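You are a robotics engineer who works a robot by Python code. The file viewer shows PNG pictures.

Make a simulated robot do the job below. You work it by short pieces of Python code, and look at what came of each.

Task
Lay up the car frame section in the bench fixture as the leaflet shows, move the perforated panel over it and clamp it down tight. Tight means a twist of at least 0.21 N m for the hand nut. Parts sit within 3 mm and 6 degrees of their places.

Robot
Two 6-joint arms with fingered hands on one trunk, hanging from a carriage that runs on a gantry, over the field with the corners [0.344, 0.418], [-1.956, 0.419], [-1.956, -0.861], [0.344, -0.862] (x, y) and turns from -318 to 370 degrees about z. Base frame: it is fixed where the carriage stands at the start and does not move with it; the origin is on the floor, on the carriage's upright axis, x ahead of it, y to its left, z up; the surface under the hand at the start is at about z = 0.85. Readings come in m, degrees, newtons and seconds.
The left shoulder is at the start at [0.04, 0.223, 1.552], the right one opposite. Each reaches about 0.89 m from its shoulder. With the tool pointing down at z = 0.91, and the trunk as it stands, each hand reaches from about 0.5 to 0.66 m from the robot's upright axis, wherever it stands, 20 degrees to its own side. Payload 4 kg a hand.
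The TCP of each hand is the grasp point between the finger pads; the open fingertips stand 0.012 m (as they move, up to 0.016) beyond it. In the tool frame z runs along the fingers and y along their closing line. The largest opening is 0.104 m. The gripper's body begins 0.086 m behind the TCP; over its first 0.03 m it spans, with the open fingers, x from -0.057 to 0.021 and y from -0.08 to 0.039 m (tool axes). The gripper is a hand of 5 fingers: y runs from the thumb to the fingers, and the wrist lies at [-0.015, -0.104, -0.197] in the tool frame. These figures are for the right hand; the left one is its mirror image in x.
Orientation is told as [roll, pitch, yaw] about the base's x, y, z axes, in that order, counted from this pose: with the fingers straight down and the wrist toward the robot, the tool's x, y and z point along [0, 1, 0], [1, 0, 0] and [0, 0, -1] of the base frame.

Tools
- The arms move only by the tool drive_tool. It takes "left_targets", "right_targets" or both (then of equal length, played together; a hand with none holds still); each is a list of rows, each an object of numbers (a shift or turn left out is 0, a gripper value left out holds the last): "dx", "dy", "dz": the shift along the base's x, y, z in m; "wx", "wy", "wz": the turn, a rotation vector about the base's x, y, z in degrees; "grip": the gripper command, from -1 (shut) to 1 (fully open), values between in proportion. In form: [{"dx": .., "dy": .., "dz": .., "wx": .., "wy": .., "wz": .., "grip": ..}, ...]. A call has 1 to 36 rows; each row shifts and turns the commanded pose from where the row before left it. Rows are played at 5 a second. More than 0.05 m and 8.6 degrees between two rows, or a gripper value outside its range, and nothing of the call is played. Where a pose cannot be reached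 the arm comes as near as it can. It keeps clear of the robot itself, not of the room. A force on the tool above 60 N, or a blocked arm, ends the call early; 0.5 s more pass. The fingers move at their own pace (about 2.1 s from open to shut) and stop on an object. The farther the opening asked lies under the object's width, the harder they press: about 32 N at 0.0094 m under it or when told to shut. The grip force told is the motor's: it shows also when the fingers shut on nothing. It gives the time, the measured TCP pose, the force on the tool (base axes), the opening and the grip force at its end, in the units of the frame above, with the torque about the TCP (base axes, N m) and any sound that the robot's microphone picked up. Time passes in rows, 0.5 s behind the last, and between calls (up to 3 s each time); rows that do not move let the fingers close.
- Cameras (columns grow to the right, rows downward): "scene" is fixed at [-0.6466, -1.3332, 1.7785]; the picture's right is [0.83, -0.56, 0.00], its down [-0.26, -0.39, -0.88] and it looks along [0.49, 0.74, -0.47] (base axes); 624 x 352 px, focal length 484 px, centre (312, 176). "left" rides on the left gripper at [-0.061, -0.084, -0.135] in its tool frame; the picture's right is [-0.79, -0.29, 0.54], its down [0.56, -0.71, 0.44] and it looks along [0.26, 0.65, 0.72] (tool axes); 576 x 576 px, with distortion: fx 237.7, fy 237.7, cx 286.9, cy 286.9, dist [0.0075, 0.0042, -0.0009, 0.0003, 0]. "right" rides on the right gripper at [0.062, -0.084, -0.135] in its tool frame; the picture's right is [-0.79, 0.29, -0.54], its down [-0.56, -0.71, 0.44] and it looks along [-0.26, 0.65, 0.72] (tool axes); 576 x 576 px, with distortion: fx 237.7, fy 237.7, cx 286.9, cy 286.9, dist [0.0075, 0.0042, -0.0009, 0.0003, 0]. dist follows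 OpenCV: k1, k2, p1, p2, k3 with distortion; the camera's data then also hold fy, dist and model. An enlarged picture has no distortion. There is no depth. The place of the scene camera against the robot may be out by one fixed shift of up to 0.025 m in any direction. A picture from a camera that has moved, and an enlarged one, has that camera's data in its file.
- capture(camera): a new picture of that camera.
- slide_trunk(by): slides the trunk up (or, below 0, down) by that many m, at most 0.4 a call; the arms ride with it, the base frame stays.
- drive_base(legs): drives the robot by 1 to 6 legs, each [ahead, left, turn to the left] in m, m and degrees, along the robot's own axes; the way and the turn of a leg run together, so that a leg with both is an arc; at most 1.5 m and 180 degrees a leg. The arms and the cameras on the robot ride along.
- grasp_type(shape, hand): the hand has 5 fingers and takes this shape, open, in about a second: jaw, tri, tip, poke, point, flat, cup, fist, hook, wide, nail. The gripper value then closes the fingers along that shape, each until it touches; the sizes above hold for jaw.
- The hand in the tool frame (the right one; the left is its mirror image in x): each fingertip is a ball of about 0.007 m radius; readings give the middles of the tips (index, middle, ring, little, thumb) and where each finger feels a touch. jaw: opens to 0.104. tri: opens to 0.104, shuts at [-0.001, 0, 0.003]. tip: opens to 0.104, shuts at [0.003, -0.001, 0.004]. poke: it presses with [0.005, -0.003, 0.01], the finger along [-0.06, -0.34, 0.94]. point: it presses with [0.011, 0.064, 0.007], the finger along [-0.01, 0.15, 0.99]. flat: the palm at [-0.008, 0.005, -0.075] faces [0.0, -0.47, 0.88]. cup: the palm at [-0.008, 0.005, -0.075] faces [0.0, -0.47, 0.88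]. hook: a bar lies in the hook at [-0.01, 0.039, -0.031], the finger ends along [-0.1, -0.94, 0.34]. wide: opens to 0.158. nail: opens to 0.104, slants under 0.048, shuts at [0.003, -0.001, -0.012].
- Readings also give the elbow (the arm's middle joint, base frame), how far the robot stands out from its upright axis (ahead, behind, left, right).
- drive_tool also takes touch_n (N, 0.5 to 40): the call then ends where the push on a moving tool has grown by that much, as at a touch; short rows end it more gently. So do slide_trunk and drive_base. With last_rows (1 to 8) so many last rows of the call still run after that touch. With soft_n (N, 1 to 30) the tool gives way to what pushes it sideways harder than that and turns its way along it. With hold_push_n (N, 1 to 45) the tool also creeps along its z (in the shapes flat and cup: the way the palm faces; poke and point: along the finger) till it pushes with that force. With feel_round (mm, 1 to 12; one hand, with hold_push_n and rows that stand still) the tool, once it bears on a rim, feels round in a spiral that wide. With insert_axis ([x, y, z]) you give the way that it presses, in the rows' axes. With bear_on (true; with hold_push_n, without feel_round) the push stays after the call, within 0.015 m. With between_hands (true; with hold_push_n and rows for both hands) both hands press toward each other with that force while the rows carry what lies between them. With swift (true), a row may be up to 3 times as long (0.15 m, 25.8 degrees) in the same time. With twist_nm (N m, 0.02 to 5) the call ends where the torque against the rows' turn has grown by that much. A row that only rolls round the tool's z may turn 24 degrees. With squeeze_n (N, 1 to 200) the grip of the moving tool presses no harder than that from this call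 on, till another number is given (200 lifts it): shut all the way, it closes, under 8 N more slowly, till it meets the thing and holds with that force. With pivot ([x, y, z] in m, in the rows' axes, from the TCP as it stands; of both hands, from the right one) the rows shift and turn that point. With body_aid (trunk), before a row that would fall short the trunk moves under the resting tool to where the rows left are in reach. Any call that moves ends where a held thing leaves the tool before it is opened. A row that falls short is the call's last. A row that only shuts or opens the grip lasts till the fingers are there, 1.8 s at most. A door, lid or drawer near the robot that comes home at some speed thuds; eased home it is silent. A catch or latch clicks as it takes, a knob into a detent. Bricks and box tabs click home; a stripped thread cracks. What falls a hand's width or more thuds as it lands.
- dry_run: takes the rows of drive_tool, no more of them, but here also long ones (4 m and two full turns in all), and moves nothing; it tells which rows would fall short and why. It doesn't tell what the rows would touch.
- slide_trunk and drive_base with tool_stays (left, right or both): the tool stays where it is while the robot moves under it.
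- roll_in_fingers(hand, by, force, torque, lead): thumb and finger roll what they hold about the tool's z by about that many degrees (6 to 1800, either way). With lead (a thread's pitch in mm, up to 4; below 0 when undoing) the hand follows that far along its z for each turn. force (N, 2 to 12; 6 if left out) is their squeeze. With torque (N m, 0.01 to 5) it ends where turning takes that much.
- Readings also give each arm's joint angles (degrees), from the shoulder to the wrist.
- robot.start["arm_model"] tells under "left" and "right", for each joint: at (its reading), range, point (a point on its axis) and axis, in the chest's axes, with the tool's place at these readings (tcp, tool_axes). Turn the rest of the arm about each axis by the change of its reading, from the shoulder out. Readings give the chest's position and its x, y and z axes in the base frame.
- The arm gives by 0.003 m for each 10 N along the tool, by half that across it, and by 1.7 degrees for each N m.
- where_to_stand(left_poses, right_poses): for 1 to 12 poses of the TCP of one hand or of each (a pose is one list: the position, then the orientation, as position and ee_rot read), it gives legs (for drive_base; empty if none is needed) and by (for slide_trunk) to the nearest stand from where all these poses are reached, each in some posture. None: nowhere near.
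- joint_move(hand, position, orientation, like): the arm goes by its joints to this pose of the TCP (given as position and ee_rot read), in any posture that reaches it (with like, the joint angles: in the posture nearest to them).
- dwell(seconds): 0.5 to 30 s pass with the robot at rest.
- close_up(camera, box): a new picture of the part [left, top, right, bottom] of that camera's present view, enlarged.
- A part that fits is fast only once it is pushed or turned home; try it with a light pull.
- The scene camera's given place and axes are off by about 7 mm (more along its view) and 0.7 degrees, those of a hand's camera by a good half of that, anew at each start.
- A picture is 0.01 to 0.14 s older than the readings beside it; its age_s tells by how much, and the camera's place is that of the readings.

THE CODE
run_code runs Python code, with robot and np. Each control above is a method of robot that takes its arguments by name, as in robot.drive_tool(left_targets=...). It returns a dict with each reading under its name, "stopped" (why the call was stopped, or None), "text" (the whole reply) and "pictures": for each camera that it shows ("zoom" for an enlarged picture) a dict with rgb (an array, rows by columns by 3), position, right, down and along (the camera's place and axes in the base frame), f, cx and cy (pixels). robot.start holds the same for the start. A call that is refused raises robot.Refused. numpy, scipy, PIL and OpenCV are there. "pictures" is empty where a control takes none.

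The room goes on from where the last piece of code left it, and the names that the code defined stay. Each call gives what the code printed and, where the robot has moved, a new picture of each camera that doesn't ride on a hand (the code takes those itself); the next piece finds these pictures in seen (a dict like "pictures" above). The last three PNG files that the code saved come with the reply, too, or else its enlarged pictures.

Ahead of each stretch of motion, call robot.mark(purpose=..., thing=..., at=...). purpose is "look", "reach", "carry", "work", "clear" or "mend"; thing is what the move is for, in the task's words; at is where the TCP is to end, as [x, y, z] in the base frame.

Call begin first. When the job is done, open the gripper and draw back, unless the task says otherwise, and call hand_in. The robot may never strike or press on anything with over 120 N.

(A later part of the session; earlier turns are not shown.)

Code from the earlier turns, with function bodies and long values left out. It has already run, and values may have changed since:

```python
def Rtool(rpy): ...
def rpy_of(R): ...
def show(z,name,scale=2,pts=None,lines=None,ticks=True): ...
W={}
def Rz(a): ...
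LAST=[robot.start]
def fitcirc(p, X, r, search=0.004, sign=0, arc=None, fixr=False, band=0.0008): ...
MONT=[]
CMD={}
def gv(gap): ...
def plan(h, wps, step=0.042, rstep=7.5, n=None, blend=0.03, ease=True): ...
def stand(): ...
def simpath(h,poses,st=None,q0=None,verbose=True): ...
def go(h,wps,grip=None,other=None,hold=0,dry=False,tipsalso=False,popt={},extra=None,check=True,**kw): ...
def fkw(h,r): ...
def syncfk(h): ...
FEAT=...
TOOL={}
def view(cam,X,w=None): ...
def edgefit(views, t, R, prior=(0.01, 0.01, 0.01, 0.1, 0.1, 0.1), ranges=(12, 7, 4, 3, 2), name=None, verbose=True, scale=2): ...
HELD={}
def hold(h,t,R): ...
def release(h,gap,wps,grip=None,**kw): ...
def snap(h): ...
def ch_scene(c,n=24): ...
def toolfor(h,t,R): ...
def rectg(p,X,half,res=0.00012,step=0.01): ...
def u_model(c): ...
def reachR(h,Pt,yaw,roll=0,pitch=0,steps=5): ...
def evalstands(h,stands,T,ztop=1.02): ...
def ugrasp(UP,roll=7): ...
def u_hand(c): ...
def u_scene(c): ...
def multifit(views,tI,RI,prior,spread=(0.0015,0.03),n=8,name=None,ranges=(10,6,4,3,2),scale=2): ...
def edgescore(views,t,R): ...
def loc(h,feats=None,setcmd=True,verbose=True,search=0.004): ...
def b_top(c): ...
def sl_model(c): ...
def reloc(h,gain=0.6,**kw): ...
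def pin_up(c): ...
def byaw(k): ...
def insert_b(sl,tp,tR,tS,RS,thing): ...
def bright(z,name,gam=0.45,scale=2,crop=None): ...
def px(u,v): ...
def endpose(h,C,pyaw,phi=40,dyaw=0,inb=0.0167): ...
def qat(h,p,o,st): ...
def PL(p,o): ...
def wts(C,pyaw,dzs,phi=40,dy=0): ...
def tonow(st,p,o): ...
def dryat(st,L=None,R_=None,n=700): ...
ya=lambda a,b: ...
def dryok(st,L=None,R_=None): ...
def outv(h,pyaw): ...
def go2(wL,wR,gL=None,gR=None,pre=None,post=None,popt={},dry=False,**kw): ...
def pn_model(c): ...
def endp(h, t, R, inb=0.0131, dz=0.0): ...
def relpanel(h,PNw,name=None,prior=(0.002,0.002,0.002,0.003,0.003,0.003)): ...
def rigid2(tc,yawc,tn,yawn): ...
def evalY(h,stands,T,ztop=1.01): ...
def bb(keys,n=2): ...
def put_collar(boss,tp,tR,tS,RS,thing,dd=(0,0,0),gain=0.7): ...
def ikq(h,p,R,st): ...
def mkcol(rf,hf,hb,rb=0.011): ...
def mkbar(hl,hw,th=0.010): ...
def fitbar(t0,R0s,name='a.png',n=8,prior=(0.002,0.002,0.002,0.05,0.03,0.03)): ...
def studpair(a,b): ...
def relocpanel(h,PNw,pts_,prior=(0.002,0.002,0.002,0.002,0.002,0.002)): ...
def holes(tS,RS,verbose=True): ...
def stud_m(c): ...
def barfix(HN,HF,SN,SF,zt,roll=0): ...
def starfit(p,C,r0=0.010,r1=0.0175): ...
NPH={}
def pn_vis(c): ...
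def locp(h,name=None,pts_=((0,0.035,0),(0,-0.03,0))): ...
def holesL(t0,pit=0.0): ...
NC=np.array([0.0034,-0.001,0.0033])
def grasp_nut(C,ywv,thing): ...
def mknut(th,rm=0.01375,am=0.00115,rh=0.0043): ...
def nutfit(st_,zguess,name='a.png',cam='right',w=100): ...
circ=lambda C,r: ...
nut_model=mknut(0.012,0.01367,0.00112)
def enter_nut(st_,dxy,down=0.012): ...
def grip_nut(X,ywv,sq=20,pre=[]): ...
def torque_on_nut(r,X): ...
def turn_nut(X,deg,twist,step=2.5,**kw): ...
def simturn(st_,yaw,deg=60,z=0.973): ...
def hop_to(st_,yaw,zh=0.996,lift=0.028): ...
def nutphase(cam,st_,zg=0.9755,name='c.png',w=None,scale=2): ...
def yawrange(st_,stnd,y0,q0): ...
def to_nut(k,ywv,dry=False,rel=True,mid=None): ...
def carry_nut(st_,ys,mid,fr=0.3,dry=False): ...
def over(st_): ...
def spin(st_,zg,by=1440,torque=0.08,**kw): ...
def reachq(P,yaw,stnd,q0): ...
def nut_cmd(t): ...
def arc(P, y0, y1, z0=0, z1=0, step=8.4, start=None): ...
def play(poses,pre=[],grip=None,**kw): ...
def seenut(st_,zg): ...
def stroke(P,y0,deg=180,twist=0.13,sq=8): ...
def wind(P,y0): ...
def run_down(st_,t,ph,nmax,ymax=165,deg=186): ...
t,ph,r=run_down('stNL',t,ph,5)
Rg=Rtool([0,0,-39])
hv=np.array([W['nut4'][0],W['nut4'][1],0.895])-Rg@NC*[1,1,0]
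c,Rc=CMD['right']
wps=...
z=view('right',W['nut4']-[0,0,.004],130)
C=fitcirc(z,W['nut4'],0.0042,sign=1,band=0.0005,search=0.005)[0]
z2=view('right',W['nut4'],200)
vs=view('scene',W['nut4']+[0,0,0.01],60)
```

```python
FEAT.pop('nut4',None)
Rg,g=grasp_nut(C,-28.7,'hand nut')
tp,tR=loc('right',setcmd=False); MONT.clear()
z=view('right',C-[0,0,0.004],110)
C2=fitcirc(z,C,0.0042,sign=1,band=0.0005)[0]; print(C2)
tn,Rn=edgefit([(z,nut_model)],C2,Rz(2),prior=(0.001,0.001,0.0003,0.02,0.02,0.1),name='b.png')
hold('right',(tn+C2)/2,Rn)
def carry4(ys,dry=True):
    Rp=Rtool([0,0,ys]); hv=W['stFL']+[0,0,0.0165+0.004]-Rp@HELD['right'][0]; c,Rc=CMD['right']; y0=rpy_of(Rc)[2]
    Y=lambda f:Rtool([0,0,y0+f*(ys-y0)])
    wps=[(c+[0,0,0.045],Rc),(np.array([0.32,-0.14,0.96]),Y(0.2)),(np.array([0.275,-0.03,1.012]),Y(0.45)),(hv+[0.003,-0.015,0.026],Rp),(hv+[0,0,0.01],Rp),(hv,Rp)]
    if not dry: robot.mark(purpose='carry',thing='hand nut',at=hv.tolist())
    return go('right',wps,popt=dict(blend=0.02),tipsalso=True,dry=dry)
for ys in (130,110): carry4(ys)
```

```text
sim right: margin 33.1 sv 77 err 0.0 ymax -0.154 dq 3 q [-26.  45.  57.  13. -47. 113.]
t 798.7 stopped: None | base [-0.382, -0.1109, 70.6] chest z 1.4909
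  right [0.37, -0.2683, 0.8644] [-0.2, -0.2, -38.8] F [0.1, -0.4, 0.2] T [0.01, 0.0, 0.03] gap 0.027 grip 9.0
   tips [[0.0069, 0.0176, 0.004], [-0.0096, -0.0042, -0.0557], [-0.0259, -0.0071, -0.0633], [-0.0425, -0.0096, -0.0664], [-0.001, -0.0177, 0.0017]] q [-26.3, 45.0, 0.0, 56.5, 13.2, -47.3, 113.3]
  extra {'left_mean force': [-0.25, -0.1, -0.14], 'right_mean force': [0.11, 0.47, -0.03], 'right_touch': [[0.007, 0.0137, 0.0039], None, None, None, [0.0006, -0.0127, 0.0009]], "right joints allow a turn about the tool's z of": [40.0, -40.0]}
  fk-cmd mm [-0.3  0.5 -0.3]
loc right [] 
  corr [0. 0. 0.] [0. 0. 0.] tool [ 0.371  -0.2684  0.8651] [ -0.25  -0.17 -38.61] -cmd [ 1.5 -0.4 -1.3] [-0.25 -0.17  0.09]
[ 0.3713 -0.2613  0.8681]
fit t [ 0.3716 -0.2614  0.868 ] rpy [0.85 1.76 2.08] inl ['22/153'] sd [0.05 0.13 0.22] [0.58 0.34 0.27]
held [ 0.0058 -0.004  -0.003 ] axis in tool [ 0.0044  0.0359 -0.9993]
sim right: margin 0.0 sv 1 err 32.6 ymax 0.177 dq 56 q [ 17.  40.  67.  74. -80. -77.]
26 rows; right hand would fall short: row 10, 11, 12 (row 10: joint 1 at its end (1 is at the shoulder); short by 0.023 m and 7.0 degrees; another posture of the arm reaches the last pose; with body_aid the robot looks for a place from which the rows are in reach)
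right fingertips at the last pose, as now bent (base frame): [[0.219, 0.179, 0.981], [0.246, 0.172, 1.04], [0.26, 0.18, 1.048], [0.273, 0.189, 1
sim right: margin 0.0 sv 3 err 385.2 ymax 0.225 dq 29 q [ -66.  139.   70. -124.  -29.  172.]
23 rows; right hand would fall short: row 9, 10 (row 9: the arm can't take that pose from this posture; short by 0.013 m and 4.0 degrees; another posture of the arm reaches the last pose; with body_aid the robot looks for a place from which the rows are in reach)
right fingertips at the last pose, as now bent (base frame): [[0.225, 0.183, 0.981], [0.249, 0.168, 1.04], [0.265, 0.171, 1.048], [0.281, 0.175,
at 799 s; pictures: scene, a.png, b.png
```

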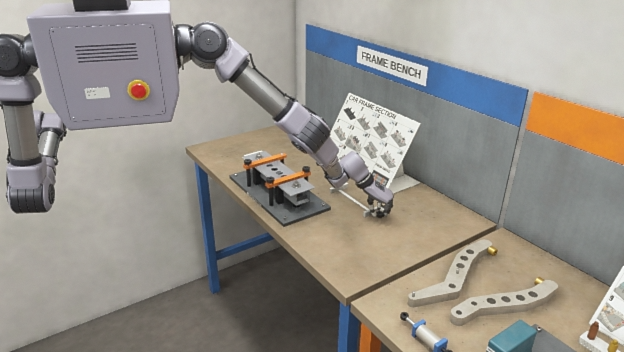

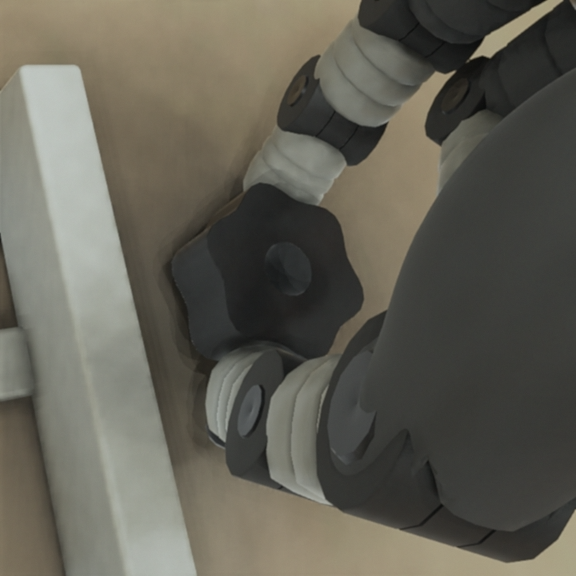

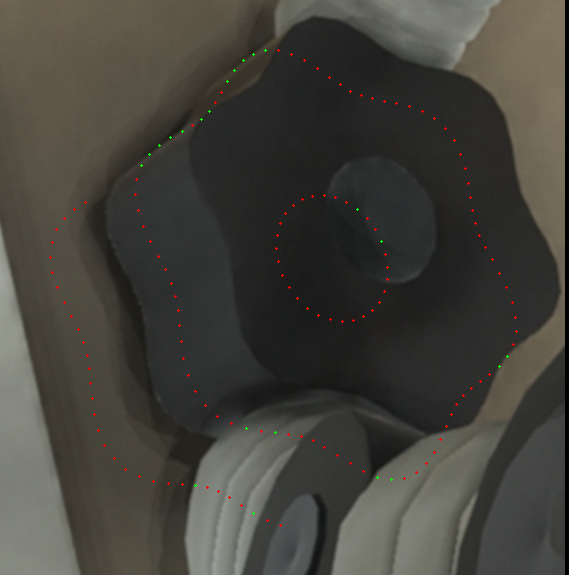

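```python
C2=fitcirc(z,C,0.0042,sign=0,band=0.0005)[0]; print(C2)
tn,Rn=edgefit([(z,nut_model)],C2,Rz(2),prior=(0.001,0.001,0.0005,0.02,0.02,0.1),name='b.png')
hold('right',tn,Rn)
def carry4(ys,dry=True,f1=0.05,f2=0.15):
    Rp=Rtool([0,0,ys]); hv=W['stFL']+[0,0,0.0165+0.004]-Rp@HELD['right'][0]; c,Rc=CMD['right']; y0=rpy_of(Rc)[2]
    Y=lambda f:Rtool([0,0,y0+f*(ys-y0)])
    wps=[(c+[0,0,0.045],Rc),(np.array([0.325,-0.13,0.955]),Y(f1)),(np.array([0.28,-0.03,1.008]),Y(f2)),(hv+[0.003,-0.015,0.024],Rp),(hv+[0,0,0.01],Rp),(hv,Rp)]
    if not dry: robot.mark(purpose='carry',thing='hand nut',at=hv.tolist())
    return go('right',wps,popt=dict(blend=0.02),tipsalso=True,dry=dry)
for ys,f1,f2 in ((110,0.05,0.15),(110,0.02,0.08),(90,0.03,0.12)): carry4(ys,True,f1,f2)
```

```text
[ 0.3736 -0.266   0.8681]
fit t [ 0.3736 -0.266   0.868 ] rpy [0.24 1.1  2.26] inl ['128/154'] sd [0.02 0.07 0.1 ] [0.11 0.13 0.13]
held [ 0.0035  0.0006 -0.0029] axis in tool [ 0.0051  0.0201 -0.9998]
sim right: margin 26.1 sv 63 err 0.0 ymax 0.145 dq 14 q [  6.  43.  80.  72. -64. -54.]
27 rows; every row is in reach
right fingertips at the last pose, as now bent (base frame): [[0.224, 0.178, 0.981], [0.248, 0.163, 1.04], [0.264, 0.166, 1.048], [0.28, 0.169, 1.052], [0.244, 0.147, 0.983]]
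sim right: margin 25.2 sv 69 err 0.0 ymax 0.145 dq 14 q [  6.  43.  80.  72. -64. -54.]
28 rows; every row is in reach
right fingertips at the last pose, as now bent (base frame): [[0.225, 0.178, 0.981], [0.249, 0.163, 1.04], [0.265, 0.166, 1.048], [0.28, 0.169, 1.052], [0.245, 0.147, 0.983]]
sim right: margin 26.4 sv 72 err 0.0 ymax 0.129 dq 13 q [ -1.  42.  88.  58. -53. -26.]
25 rows; every row is in reach
right fingertips at the last pose, as now bent (base frame): [[0.23, 0.18, 0.981], [0.247, 0.158, 1.04], [0.263, 0.155, 1.048], [0.279, 0.153, 1.052], [0.238, 0.144, 0.983]]
at 799 s; pictures: scene, b.png
```

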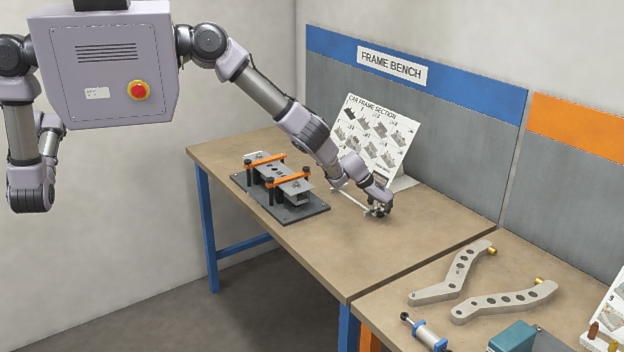

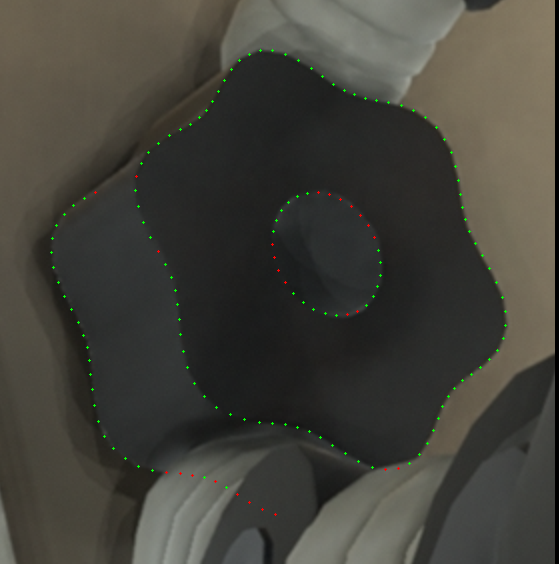

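```python
r=carry4(110,False,0.05,0.15)
t2,R2=over('stFL')
locp('right',pts_=((0,0.06,0),(0,0.02,0)))
v=view('right',W['stFL']+[0,0,0.006],100); t3,R3=edgefit([(v,nut_model)],t2,R2,prior=(0.001,0.001,0.001,0.03,0.03,0.1)); print((t3-W['stFL'])*1e3)
vb=view('right',W['stFL']+[0.0,0,-0.008],120)
show(vb,'c.png',2,lines=[circ(W['stFL']*[1,1,0]+[0,0,0.9585],0.004),circ(W['stFL']-[0,0,0.004],0.004)])
P=W['stFL']+[0,0,0.012]
for y1 in (160,-86):
    q,Wp,fw=simpath('right',arc(P,110,y1)); print(y1,Wp.round(2),fw)
```

```text
sim right: margin 26.1 sv 63 err 0.0 ymax 0.145 dq 14 q [  6.  43.  80.  72. -64. -54.]
t 804.6 stopped: None | base [-0.382, -0.1109, 70.6] chest z 1.4909
  right [0.2383, 0.1631, 0.986] [0.0, -0.1, 109.9] F [-0.5, -0.7, -0.7] T [-0.01, -0.02, 0.02] gap 0.0243 grip 9.3
   tips [[0.0067, 0.0169, 0.0043], [-0.01, -0.0028, -0.0578], [-0.0271, -0.004, -0.0667], [-0.0432, -0.007, -0.0696], [0.0, -0.0183, 0.0029]] q [6.1, 43.0, 0.0, 79.7, 71.6, -64.2, -53.3]
  extra {'right_touch': [[0.0058, 0.0132, 0.0041], None, None, None, [0.0019, -0.014, 0.0036]], "right joints allow a turn about the tool's z of": [210.0, -60.0]}
  fk-cmd mm [-0.3  0.9 -0. ]
loc right [] 
  corr [0. 0. 0.] [0. 0. 0.] tool [0.238  0.1637 0.9854] [  0.08   0.06 109.99] -cmd [ 0.9  0.7 -0.9] [ 0.08  0.06 -0.01]
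held now [0.2345 0.1631 0.9883] [-0.0108  0.0186  0.9998]
fit t [0.2346 0.1624 0.9872] rpy [ -0.03   0.79 148.48] inl ['133/153'] sd [0.02 0.07 0.1 ] [0.1  0.12 0.12]
nut - stud mm [ 1.  -0.  18.5]
fit t [0.1603 0.0789 0.945 ] rpy [ 0.01 -0.08  0.15] inl ['87/107', '125/147'] sd [0.02 0.02 0.09] [0.08 0.07 0.03]
locp [-0.9 -1.4  1. ] [-0.01  0.08 -0.02] tool [0.237  0.1622 0.9864] [  0.15   0.05 109.96]
fit t [0.2336 0.1609 0.9881] rpy [  0.01   0.72 148.46] inl ['134/153'] sd [0.02 0.07 0.1 ] [0.1  0.12 0.12]
[ 0.0423 -1.4686 19.352 ]
sim right: margin 16.9 sv 34 err 0.0 ymax 0.233 dq 10 q [  36.   33.   41.   60.  -98. -113.]
160 [[-0.22 -0.12  1.49]
 [-0.16 -0.15  1.49]
 [ 0.08 -0.03  1.27]
 [ 0.16  0.03  1.24]
 [ 0.34  0.14  1.18]
 [ 0.31  0.16  1.13]] [0.3025 0.1833 1.2098]
sim right: margin 6.4 sv 57 err 0.0 ymax 0.340 dq 12 q [  38.   14.   39.  -10. -109.  144.]
-86 [[-0.22 -0.12  1.49]
 [-0.16 -0.15  1.49]
 [-0.    0.04  1.25]
 [ 0.05  0.11  1.2 ]
 [ 0.21  0.26  1.18]
 [ 0.21  0.23  1.13]] [0.1555 0.2902 1.153 ]
at 805 s; pictures: scene, a.png, b.png, c.png
```

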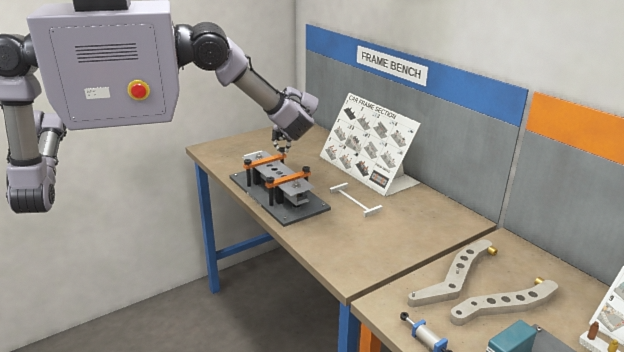

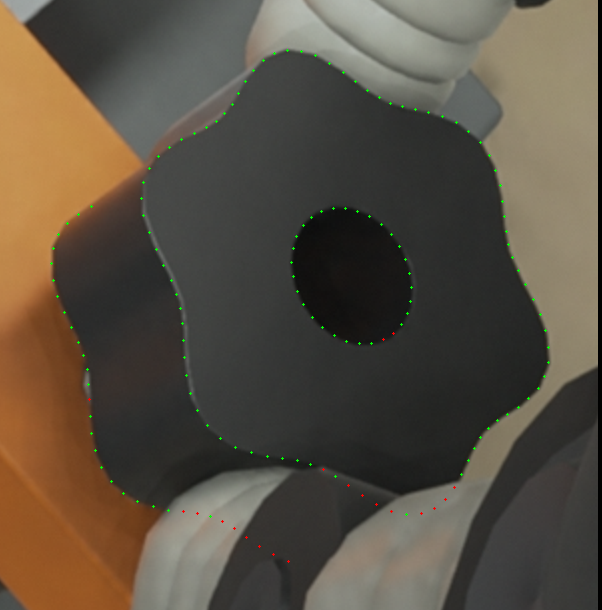

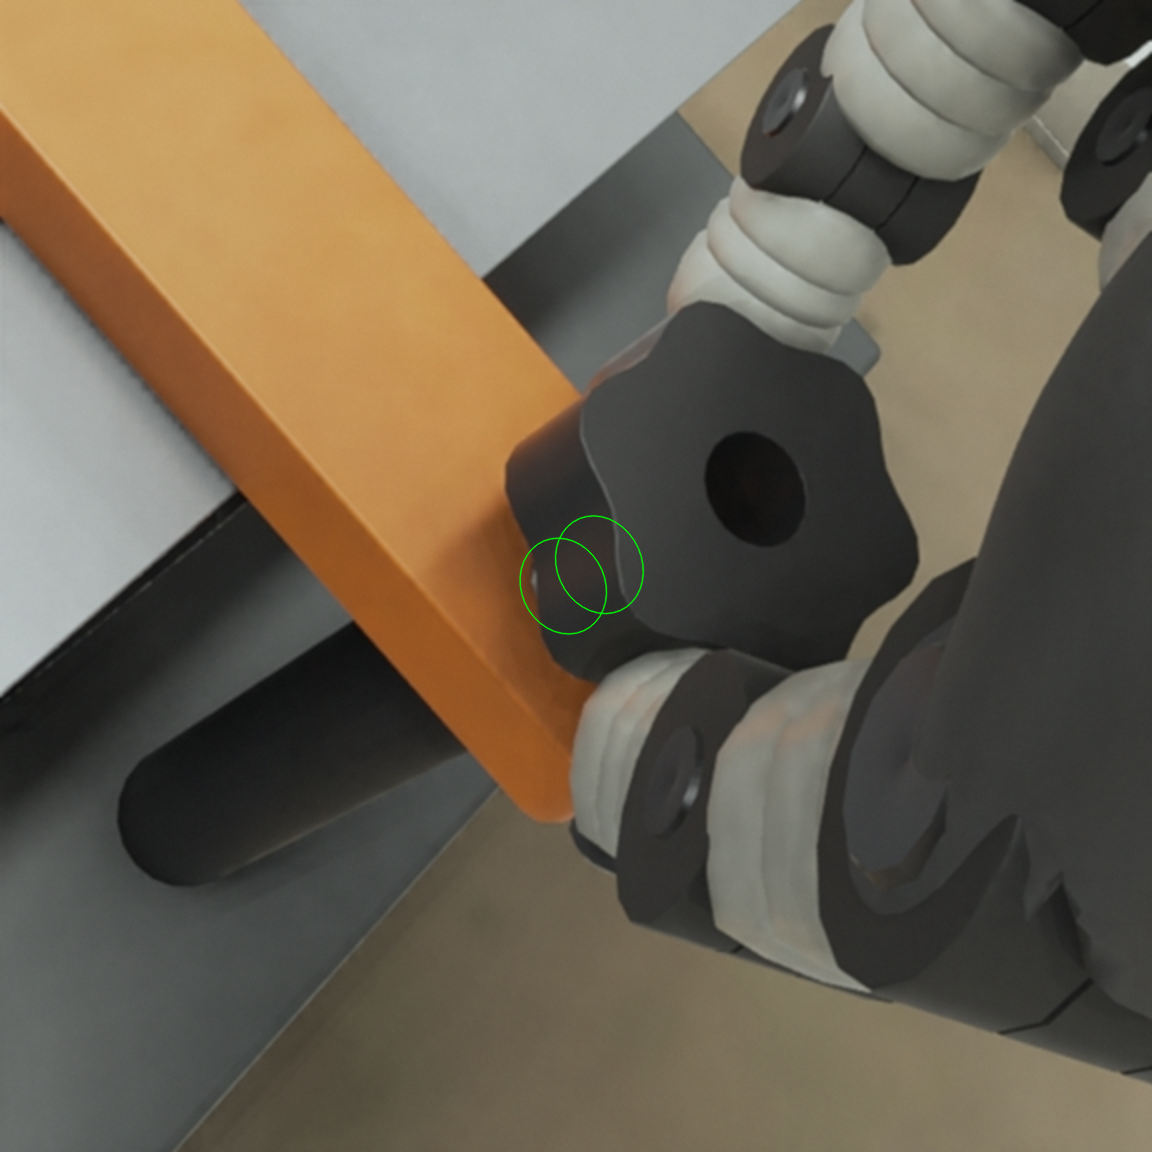

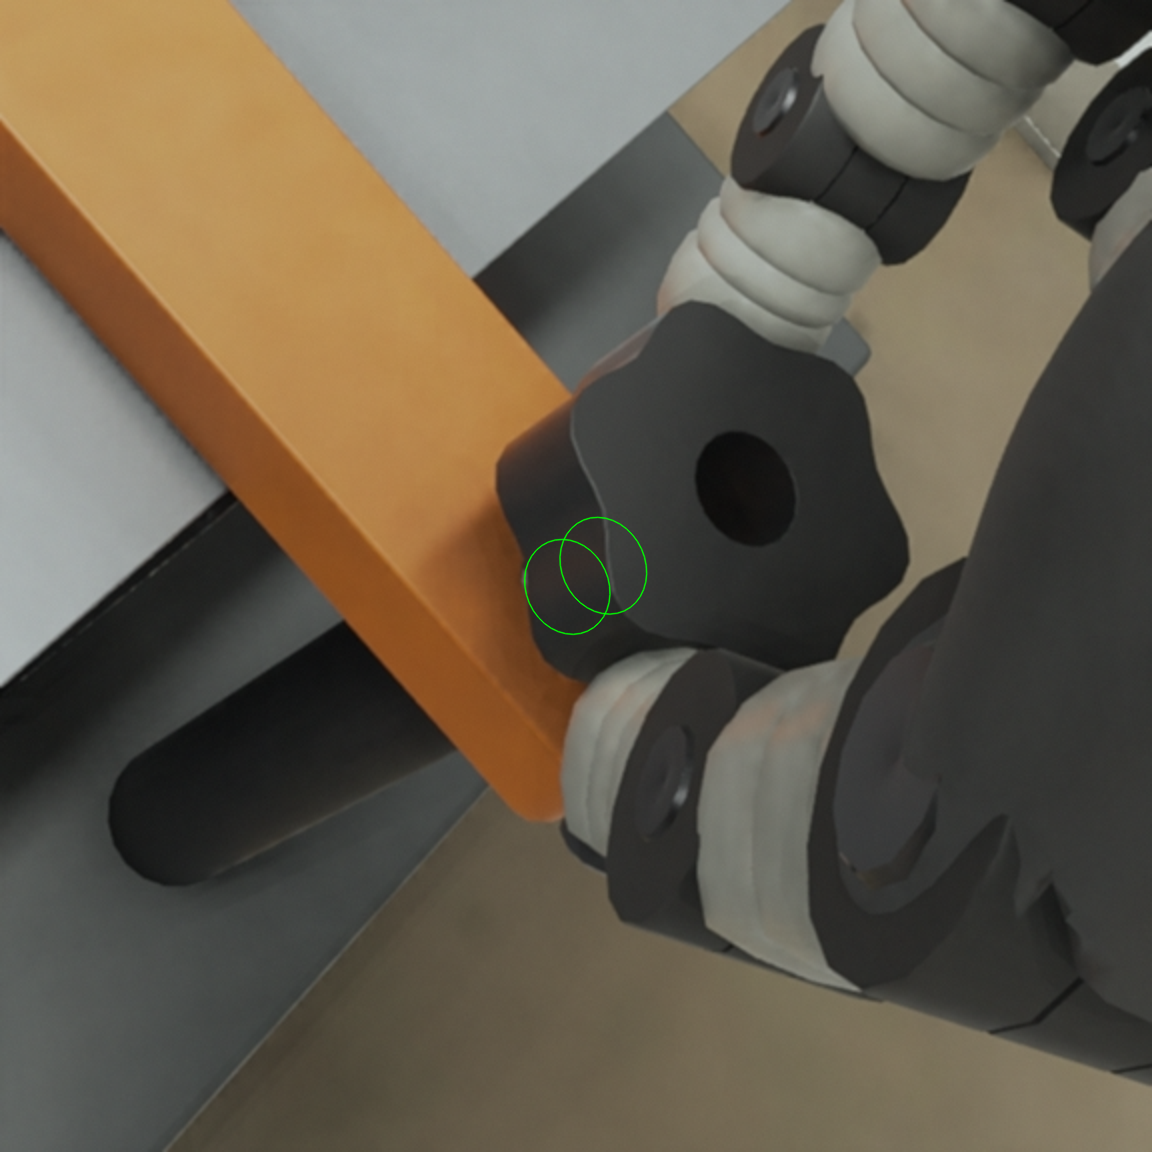

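```python
t2,R2=enter_nut('stFL',(0.0,0.0013),down=0.0105)
locp('right',pts_=((0,0.06,0),(0,0.02,0)))
v=view('right',W['stFL']+[0,0,0.006],100); t3,R3=edgefit([(v,nut_model)],t2,R2,prior=(0.001,0.001,0.001,0.03,0.03,0.1)); print((t3-W['stFL'])*1e3, 'in tool',TOOL['right'][1].T@(t3-TOOL['right'][0]))
```

```text
sim right: margin 50.7 sv 88 err 0.0 ymax 0.148 dq 0 q [  7.  42.  77.  71. -64. -55.]
t 806.7 stopped: stopped in row 7 (right hand): the force on the tool changed by as much as was asked; the commanded pose now lies on the row's line, as far along as the tool got | base [-0.382, -0.1109, 70.6] chest z 1.4909
  right [0.2367, 0.1652, 0.9786] [0.1, 0.0, 109.8] F [-1.1, 0.4, 1.4] T [0.02, 0.04, -0.02] gap 0.024 grip 9.2
   tips [[0.0074, 0.0176, 0.0037], [-0.01, -0.0028, -0.0578], [-0.0271, -0.004, -0.0667], [-0.0432, -0.007, -0.0696], [-0.0015, -0.0191, 0.0033]] q [6.8, 42.0, 0.0, 78.2, 70.9, -64.0, -54.4]
  extra {'right_touch': [[0.0062, 0.0127, 0.0042], None, None, None, [0.0008, -0.0131, 0.0032]], "right joints allow a turn about the tool's z of": [210.0, -50.0], 'stopped in row 7 (right hand)': "the force on the tool changed by as much as was asked; the commanded pose now lies on the row's line, as far along as the tool got"}
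loc right [] 
  corr [0. 0. 0.] [0. 0. 0.] tool [0.237  0.1655 0.9779] [  0.07   0.1  109.92] -cmd [-0.   0.1 -1.2] [0.06 0.07 0.11]
held now [0.2335 0.1649 0.9808] [-0.0111  0.0192  0.9998]
fit t [0.234  0.1645 0.9799] rpy [ -0.47   0.12 149.98] inl ['136/154'] sd [0.02 0.07 0.09] [0.1  0.12 0.12]
fit t [0.1598 0.0794 0.9452] rpy [-0.01 -0.08  0.16] inl ['82/102', '119/142'] sd [0.02 0.02 0.09] [0.08 0.07 0.03]
locp [-0.3 -2.   0.8] [ 0.01  0.08 -0.03] tool [0.2366 0.1635 0.9786] [  0.14   0.06 109.88]
fit t [0.2336 0.1625 0.9807] rpy [ -0.43   0.01 149.94] inl ['137/154'] sd [0.02 0.07 0.09] [0.1  0.12 0.12]
[ 0.0204  0.1007 11.94  ] in tool [ 0.0032  0.0001 -0.002 ]
at 807 s; pictures: scene, a.png
```

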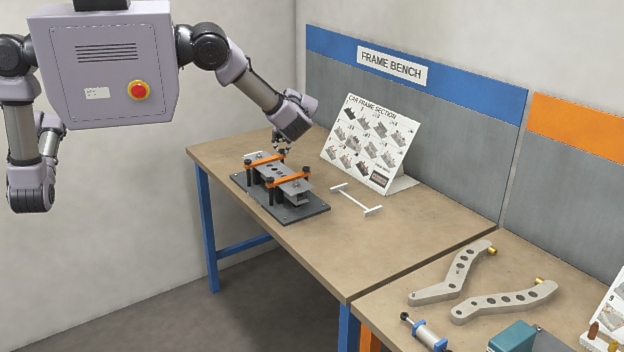

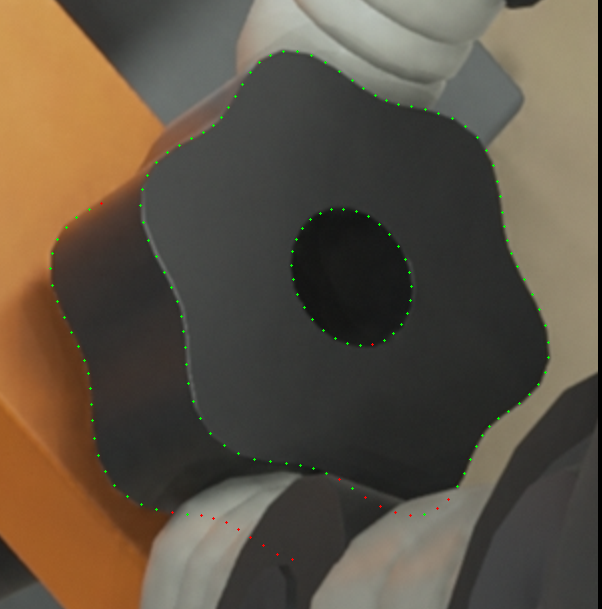

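```python
P=nut_cmd(t3); c,Rc=CMD['right']; n=25; w=np.ones(n); w[0]=0.5; w[-1]=0.45; u=np.cumsum(w)/w.sum(); deg=196
ps=[(P+Rz(-a*deg)@(c-P)-[0,0,0.0003*min(1,a*10)+1.25e-3*a*deg/360],Rz(-a*deg)@Rc) for a in u]
robot.mark(purpose='work',thing='hand nut',at=ps[-1][0].tolist())
r=play(ps,twist_nm=0.12)
t,ph=seenut('stFL',0.980); print(nut_cmd(t),ph)
```

```text
sim right: margin 7.1 sv 53 err 0.0 ymax 0.343 dq 12 q [  39.   14.   38.  -10. -108.  144.]
t 812.1 stopped: None | base [-0.382, -0.1109, 70.6] chest z 1.4908
  right [0.2295, 0.1628, 0.9766] [0.3, 0.1, -85.8] F [-0.3, -0.1, 0.2] T [0.02, -0.03, 0.07] gap 0.0252 grip 8.9
  extra {'right_touch': [[0.0068, 0.0126, 0.0032], None, None, None, [0.0007, -0.015, 0.0032]], "right joints allow a turn about the tool's z of": [20.0, -260.0]}
hole ray meets the stud axis at [0.2335 0.163  0.9803] miss mm 0.4360753088287363
fit t [0.2334 0.1628 0.98  ] rpy [-0.09 -0.13 14.58] inl ['127/153'] sd [0.03 0.06 0.09] [0.12 0.13 0.13]
nut in tool [ 0.0034 -0.     -0.0023] valley - (tool yaw+10) 0.3771603634003782
[0.2343 0.1645 0.9804] 14.581093891885624
at 812 s; pictures: scene, a.png
```

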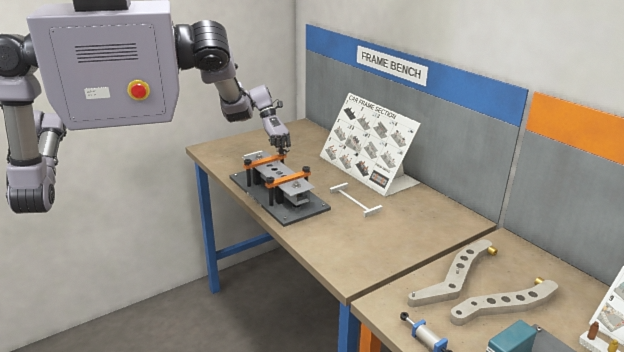

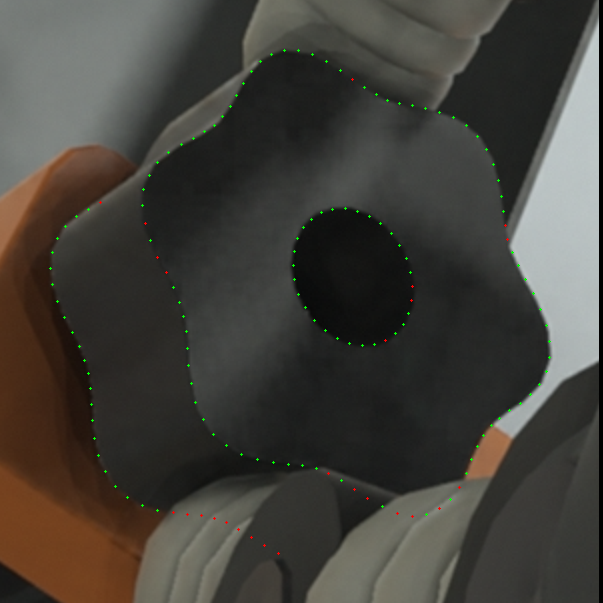

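```python
def run_down(st_,t,ph,nmax,ymax=163,yend=-86,**kw):
    for i in range(nmax):
        CMD['right'][0]=np.array(LAST[0]['right_position'])*0.5+0.5*fkw('right',LAST[0])[0]
        P=nut_cmd(t); y0=ymax-((ymax-(ph+20))%60)
        r=wind(P,y0); t,ph2=seenut(st_,t[2]); P2=nut_cmd(t)
        assert np.linalg.norm((P2-P)[:2])<0.004 and abs(P2[2]-P[2])<0.004,(P,P2)
        r=stroke(P+0.7*(P2-P),y0,y0-yend,**kw)
        t,ph=seenut(st_,t[2]-0.0008); print('--- stroke',i,'y0',y0,'phase',ph,'nut',t)
        if r['stopped']: break
    return t,ph,r
t,ph,r=run_down('stFL',t,ph,4)
nutphase('scene','stFL',zg=0.977,name='b.png');
```

```text
sim right: margin 6.9 sv 43 err 0.0 ymax 0.338 dq 12 q [  32.   34.   46.   64.  -96. -107.]
t 819.6 stopped: None | base [-0.382, -0.1109, 70.6] chest z 1.4909
  right [0.235, 0.1664, 0.9767] [-0.3, -0.2, 154.8] F [-0.7, -0.1, -0.9] T [0.03, -0.02, 0.01] gap 0.0389 grip 0.1
  extra {"right joints allow a turn about the tool's z of": [250.0, -10.0]}
hole ray meets the stud axis at [0.2348 0.1633 0.98  ] miss mm 1.0631568106877634
fit t [0.2349 0.1633 0.9801] rpy [ 0.33  0.09 14.51] inl ['146/154'] sd [0.03 0.06 0.09] [0.1  0.12 0.12]
nut in tool [ 0.0029  0.0009 -0.0032] valley - (tool yaw+10) -0.27756043482271764
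sim right: margin 6.8 sv 50 err 0.0 ymax 0.342 dq 12 q [  38.   14.   39.  -10. -108.  144.]
t 827.4 stopped: None | base [-0.382, -0.1109, 70.6] chest z 1.4909
  right [0.2304, 0.1624, 0.9763] [0.0, -0.2, -86.1] F [0.2, -0.2, -0.4] T [-0.01, -0.01, 0.03] gap 0.0216 grip 8.4
  extra {'right_touch': [[0.0057, 0.0115, 0.0046], None, None, None, [0.0012, -0.0152, 0.0031]], "right joints allow a turn about the tool's z of": [20.0, -260.0]}
hole ray meets the stud axis at [0.234  0.1627 0.9793] miss mm 0.21700091256308177
fit t [0.2341 0.1627 0.9793] rpy [-0.32 -0.22 20.14] inl ['124/153'] sd [0.04 0.06 0.1 ] [0.13 0.12 0.14]
nut in tool [ 0.0031 -0.0008 -0.0026] valley - (tool yaw+10) 6.228720218411837
--- stroke 0 y0 154.58109389188562 phase 20.14356019946789 nut [0.2341 0.1627 0.9793]
sim right: margin 7.1 sv 32 err 0.0 ymax 0.338 dq 12 q [  37.   33.   40.   60.  -98. -114.]
t 835.3 stopped: None | base [-0.382, -0.1109, 70.6] chest z 1.4909
  right [0.2343, 0.1679, 0.9781] [-0.3, 0.1, 160.1] F [0.5, 0.2, 0.4] T [-0.02, -0.01, -0.01] gap 0.0419 grip 0.1
  extra {"right joints allow a turn about the tool's z of": [260.0, -10.0]}
hole ray meets the stud axis at [0.2344 0.1632 0.9801] miss mm 0.7205511339659905
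fit t [0.2339 0.1641 0.9787] rpy [ 0.23  0.06 19.97] inl ['139/153'] sd [0.04 0.05 0.08] [0.1  0.11 0.12]
nut in tool [ 0.0034 -0.0007 -0.0006] valley - (tool yaw+10) 0.05055616829267251
sim right: margin 7.4 sv 40 err 0.0 ymax 0.341 dq 12 q [  38.   14.   38.  -10. -108.  144.]
t 843.3 stopped: None | base [-0.382, -0.1109, 70.6] chest z 1.4909
  right [0.229, 0.1627, 0.9768] [0.2, 0.1, -86.2] F [-0.9, 0.2, 0.5] T [-0.04, 0.0, 0.01] gap 0.0262 grip 3.2
  extra {'right_touch': [[0.006, 0.0135, 0.0043], None, None, None, [0.0017, -0.0146, 0.0037]], "right joints allow a turn about the tool's z of": [20.0, -260.0]}
hole ray meets the stud axis at [0.2337 0.1629 0.9801] miss mm 0.12999034999841919
fit t [0.2333 0.1621 0.979 ] rpy [-0.17 -0.17 38.2 ] inl ['124/153'] sd [0.04 0.06 0.1 ] [0.13 0.11 0.13]
nut in tool [ 0.0033  0.0002 -0.0027] valley - (tool yaw+10) 24.330600827104718
--- stroke 1 y0 160.14356019946788 phase 38.1967121253019 nut [0.2333 0.1621 0.979 ]
sim right: margin 7.0 sv 62 err 0.0 ymax 0.338 dq 12 q [ 11.  41.  73.  73. -70. -65.]
t 850.2 stopped: None | base [-0.382, -0.1109, 70.6] chest z 1.4909
  right [0.2348, 0.1669, 0.9759] [-0.2, -0.2, 118.3] F [-0.2, 0.3, 0.4] T [0.0, 0.01, -0.01] gap 0.0411 grip 0.2
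  extra {"right joints allow a turn about the tool's z of": [220.0, -50.0]}
hole ray meets the stud axis at [0.234  0.1628 0.9775] miss mm 0.19192975500884837
fit t [0.2341 0.1629 0.9773] rpy [ 0.28 -0.19 38.33] inl ['141/153'] sd [0.01 0.06 0.08] [0.09 0.12 0.12]
nut in tool [ 0.002  -0.0012 -0.0024] valley - (tool yaw+10) -0.08734313781066305
sim right: margin 7.2 sv 54 err 0.0 ymax 0.341 dq 12 q [  38.   14.   38.  -10. -108.  144.]
t 856.6 stopped: None | base [-0.382, -0.1109, 70.6] chest z 1.4909
  right [0.2303, 0.162, 0.9762] [0.0, -0.1, -86.3] F [-1.6, -0.2, 2.8] T [-0.01, 0.0, 0.05] gap 0.0223 grip 8.2
  extra {'right_touch': [[0.0066, 0.0131, 0.0045], None, None, None, [0.0008, -0.0141, 0.0026]], "right joints allow a turn about the tool's z of": [20.0, -260.0]}
hole ray meets the stud axis at [0.2337 0.1629 0.9783] miss mm 0.10843408425201509
fit t [0.2339 0.163  0.9785] rpy [-0.03 -0.12 39.26] inl ['120/153'] sd [0.03 0.06 0.1 ] [0.12 0.11 0.12]
nut in tool [ 0.0031 -0.0006 -0.002 ] valley - (tool yaw+10) 25.507727953579433
--- stroke 2 y0 118.1967121253019 phase 39.26372498439083 nut [0.2339 0.163  0.9785]
sim right: margin 7.1 sv 62 err 0.0 ymax 0.338 dq 12 q [ 12.  41.  72.  73. -71. -66.]
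t 863.5 stopped: None | base [-0.382, -0.1109, 70.6] chest z 1.4909
  right [0.2357, 0.1659, 0.9735] [-0.1, -0.1, 119.3] F [0.3, -0.6, -0.5] T [-0.01, 0.0, 0.02] gap 0.0396 grip 0.0
  extra {"right joints allow a turn about the tool's z of": [220.0, -50.0]}
hole ray meets the stud axis at [0.2347 0.1627 0.9771] miss mm 0.8696472476333897
fit t [0.2348 0.1631 0.9765] rpy [ 0.23 -0.22 39.31] inl ['145/153'] sd [0.01 0.06 0.08] [0.09 0.12 0.11]
nut in tool [ 0.0024 -0.0008 -0.0027] valley - (tool yaw+10) -0.10368142052578833
sim right: margin 7.4 sv 53 err 0.0 ymax 0.341 dq 12 q [  38.   14.   38.  -10. -108.  144.]
t 870.1 stopped: None | base [-0.382, -0.1109, 70.6] chest z 1.4909
  right [0.2301, 0.1623, 0.9739] [0.1, 0.1, -86.1] F [-1.2, 1.1, 0.7] T [0.01, -0.01, 0.04] gap 0.0256 grip 8.0
  extra {'right_touch': [[0.0062, 0.0136, 0.0029], None, None, None, [0.0009, -0.0133, 0.0024]], "right joints allow a turn about the tool's z of": [20.0, -250.0]}
hole ray meets the stud axis at [0.2326 0.1636 0.9797] miss mm 1.4729304238955765
fit t [0.2317 0.1621 0.9775] rpy [-0.02 -0.1  39.45] inl ['126/153'] sd [0.03 0.06 0.09] [0.13 0.11 0.12]
nut in tool [ 0.0032 -0.0006 -0.0031] valley - (tool yaw+10) 25.729639085838073
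--- stroke 3 y0 119.26372498439082 phase 39.45488863835462 nut [0.2317 0.1621 0.9775]
fit t [0.2344 0.1635 0.9769] rpy [ 0.06 -0.05 39.8 ] inl ['104/153'] sd [0.44 0.76 0.41] [0.13 0.13 0.43]
at 870 s; pictures: scene, a.png, b.png
```

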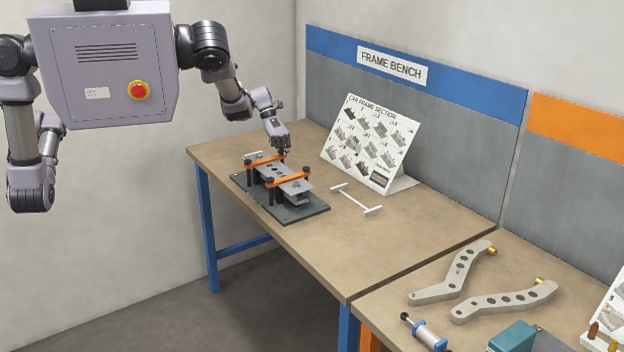

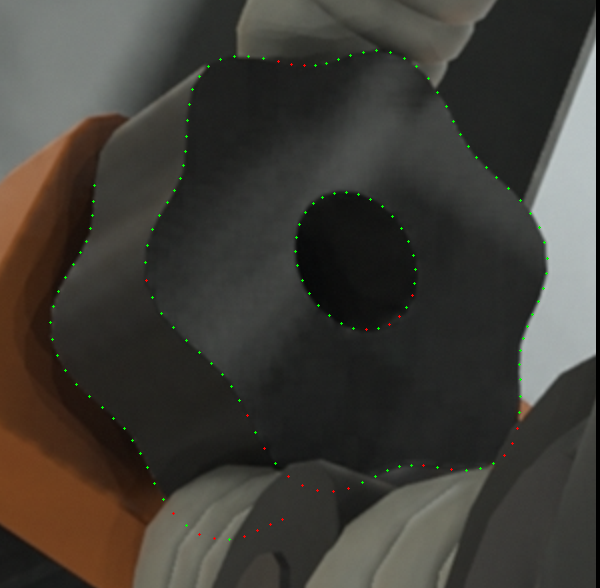

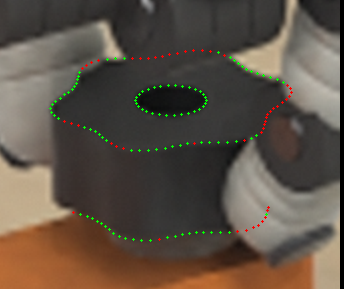

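```python
def stroke(P,y0,deg=180,twist=0.13,sq=8):
    ps=arc(P,y0,y0-deg,0,-1.25e-3*deg/360,start=CMD['right'])
    robot.mark(purpose='work',thing='hand nut',at=ps[-1][0].tolist())
    return play(ps,pre=[dict(grip=gv(0.012)),{}],twist_nm=twist,squeeze_n=sq)
t,ph,r=run_down('stFL',t,ph,2,sq=14,twist=0.13)
nutphase('scene','stFL',zg=0.976,name='b.png');
```

```text
sim right: margin 7.6 sv 61 err 0.0 ymax 0.338 dq 12 q [ 12.  41.  72.  73. -71. -67.]
t 876.8 stopped: None | base [-0.382, -0.1109, 70.6] chest z 1.4909
  right [0.2355, 0.1659, 0.9738] [0.0, -0.1, 119.4] F [0.9, -0.3, 0.7] T [0.0, 0.04, -0.01] gap 0.0421 grip 0.1
  extra {"right joints allow a turn about the tool's z of": [220.0, -40.0]}
hole ray meets the stud axis at [0.2348 0.1627 0.9791] miss mm 0.9193264010498716
fit t [0.2349 0.1642 0.9772] rpy [ 0.26 -0.28 39.62] inl ['148/153'] sd [0.01 0.06 0.08] [0.09 0.12 0.11]
nut in tool [ 0.0022 -0.0007 -0.0026] valley - (tool yaw+10) 0.1861865440763779
sim right: margin 7.8 sv 52 err 0.0 ymax 0.341 dq 12 q [  39.   14.   37.  -10. -107.  144.]
t 883.5 stopped: None | base [-0.382, -0.1109, 70.6] chest z 1.4909
  right [0.2299, 0.164, 0.9731] [-0.1, -0.1, -86.0] F [-2.5, 1.2, 0.0] T [-0.01, -0.04, 0.0] gap 0.0254 grip 13.9
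  extra {'right_touch': [[0.0073, 0.0136, 0.0029], None, None, None, [0.0002, -0.0139, 0.002]], "right joints allow a turn about the tool's z of": [10.0, -250.0]}
hole ray meets the stud axis at [0.2336 0.1629 0.9777] miss mm 0.2318093575791319
fit t [0.2332 0.1622 0.9767] rpy [-0.04 -0.12 29.63] inl ['127/153'] sd [0.03 0.06 0.1 ] [0.12 0.12 0.13]
nut in tool [ 0.0033 -0.0003 -0.0027] valley - (tool yaw+10) 15.573327258667291
--- stroke 0 y0 119.45488863835462 phase 29.63172055471233 nut [0.2332 0.1622 0.9767]
sim right: margin 7.8 sv 60 err 0.0 ymax 0.339 dq 12 q [  7.  41.  77.  70. -64. -55.]
t 890.3 stopped: None | base [-0.382, -0.1109, 70.6] chest z 1.4909
  right [0.2386, 0.1642, 0.9736] [0.0, 0.0, 109.6] F [0.5, 1.0, 0.0] T [-0.01, 0.01, 0.01] gap 0.0381 grip 0.1
  extra {"right joints allow a turn about the tool's z of": [210.0, -50.0]}
hole ray meets the stud axis at [0.2348 0.1625 0.978 ] miss mm 1.001790160066478
fit t [0.2351 0.1637 0.9764] rpy [ 0.2  -0.26 29.43] inl ['142/154'] sd [0.02 0.06 0.08] [0.09 0.11 0.11]
nut in tool [ 0.0032  0.0009 -0.0017] valley - (tool yaw+10) -0.23071363674824852
sim right: margin 8.2 sv 51 err 0.0 ymax 0.343 dq 12 q [  39.   14.   36.  -10. -107.  144.]
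t 896.7 stopped: None | base [-0.382, -0.1109, 70.6] chest z 1.4909
  right [0.2318, 0.1634, 0.9744] [0.1, -0.1, -86.3] F [-1.8, -2.1, -0.4] T [-0.03, -0.02, 0.03] gap 0.0204 grip 13.8
  extra {'right_touch': [[0.0075, 0.0125, 0.0043], None, None, None, [0.0002, -0.0146, 0.0031]], "right joints allow a turn about the tool's z of": [10.0, -250.0]}
hole ray meets the stud axis at [0.2345 0.1624 0.976 ] miss mm 0.7412042165789469
fit t [0.2346 0.1627 0.9763] rpy [ 0.03 -0.16 28.53] inl ['118/153'] sd [0.04 0.06 0.1 ] [0.13 0.12 0.14]
nut in tool [ 0.003 -0.001 -0.002] valley - (tool yaw+10) 14.70803454747329
--- stroke 1 y0 109.63172055471233 phase 28.530157380816256 nut [0.2346 0.1627 0.9763]
fit t [0.2341 0.163  0.9758] rpy [-0.01  0.08 28.21] inl ['113/153'] sd [0.45 0.76 0.41] [0.12 0.12 0.38]
at 897 s; pictures: scene, a.png, b.png
```

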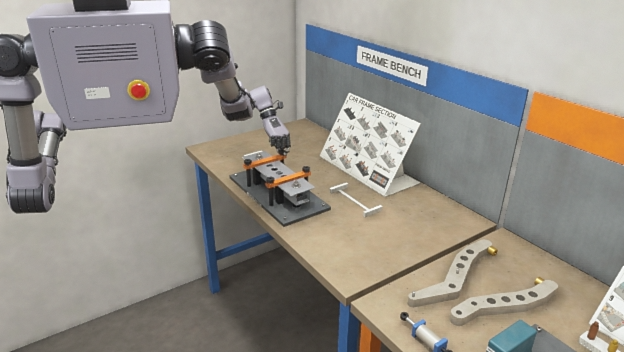

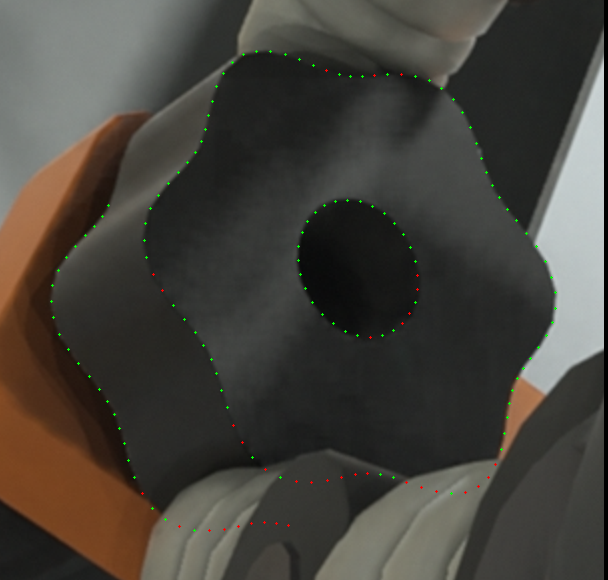

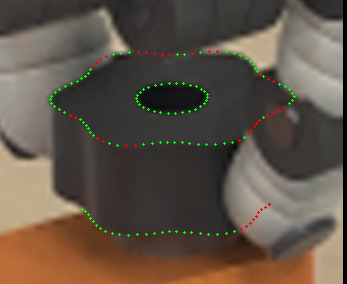

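```python
def tighten(P,y0,steps,twist=0.36,sq=30,close=True):
    c,Rc=CMD['right']; poses=[]; a=0
    pose=lambda a:(P+[0,0,-0.006-0.8e-3*a/360]-Rtool([0,0,y0-a])@NC,Rtool([0,0,y0-a]))
    poses=[pose(0),pose(0),pose(0)]; grips=[None,-1.0,-1.0]
    for s in steps: a+=s; poses.append(pose(a)); grips.append(-1.0)
    robot.mark(purpose='work',thing='hand nut',at=poses[-1][0].tolist())
    r=play(poses,grip=grips,twist_nm=twist,squeeze_n=sq); print('twist about the nut',torque_on_nut(r,P)); return r
CMD['right'][0]=np.array(LAST[0]['right_position'])*0.5+0.5*fkw('right',LAST[0])[0]
P=nut_cmd(t); y0=108.5
r=wind(P,y0); t,ph=seenut('stFL',0.976); P2=nut_cmd(t); print(P,P2,ph)
r=tighten(P+0.8*(P2-P),y0,[3,5,5,5,5,5,5,5,5,5]+[3]*23)
t,ph=seenut('stFL',0.976); print('phase',ph)
nutphase('scene','stFL',zg=0.976,name='b.png');
```

```text
sim right: margin 7.9 sv 60 err 0.0 ymax 0.338 dq 12 q [  7.  41.  78.  70. -63. -54.]
t 903.4 stopped: None | base [-0.382, -0.1109, 70.6] chest z 1.4909
  right [0.2366, 0.1653, 0.9728] [-0.3, 0.0, 108.5] F [-0.1, 0.6, 0.1] T [-0.02, 0.03, 0.02] gap 0.0395 grip 0.1
  extra {"right joints allow a turn about the tool's z of": [200.0, -50.0]}
hole ray meets the stud axis at [0.2342 0.1627 0.9744] miss mm 0.3895868539767581
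fit t [0.2343 0.1627 0.9743] rpy [ 0.2  -0.32 28.24] inl ['140/153'] sd [0.02 0.06 0.09] [0.09 0.12 0.12]
nut in tool [ 0.0027 -0.0007 -0.0024] valley - (tool yaw+10) -0.328659790008075
[0.2339 0.1641 0.9766] [0.2345 0.1646 0.9763] 28.244255676278815
sim right: margin 26.9 sv 89 err 0.0 ymax 0.230 dq 7 q [  9.  16.  80. -21. -81.  80.]
t 911.3 stopped: None | base [-0.3821, -0.1109, 70.6] chest z 1.4895
  right [0.2343, 0.1535, 0.9732] [-0.7, -0.1, -8.9] F [-2.1, -15.7, 4.7] T [-0.01, -0.04, 0.07] gap 0.0176 grip 30.0
  extra {'right_touch': [[0.0071, 0.0113, 0.0037], None, None, None, [0.0019, -0.0132, 0.0024]], "right joints allow a turn about the tool's z of": [90.0, -170.0]}
twist about the nut 0.047610891367077995
hole ray meets the stud axis at [0.2332 0.162  0.9753] miss mm 1.036408347606521
fit t [0.2332 0.1619 0.9752] rpy [-0.15 -0.27 34.91] inl ['119/153'] sd [0.06 0.05 0.11] [0.13 0.14 0.13]
nut in tool [ 0.0093 -0.0022 -0.0028] valley - (tool yaw+10) 3.7389576681769796
phase 34.90589203034185
fit t [0.2337 0.1623 0.9759] rpy [-0.06  0.14 34.98] inl ['100/153'] sd [0.45 0.76 0.42] [0.11 0.13 0.39]
at 911 s; pictures: scene, a.png, b.png
```

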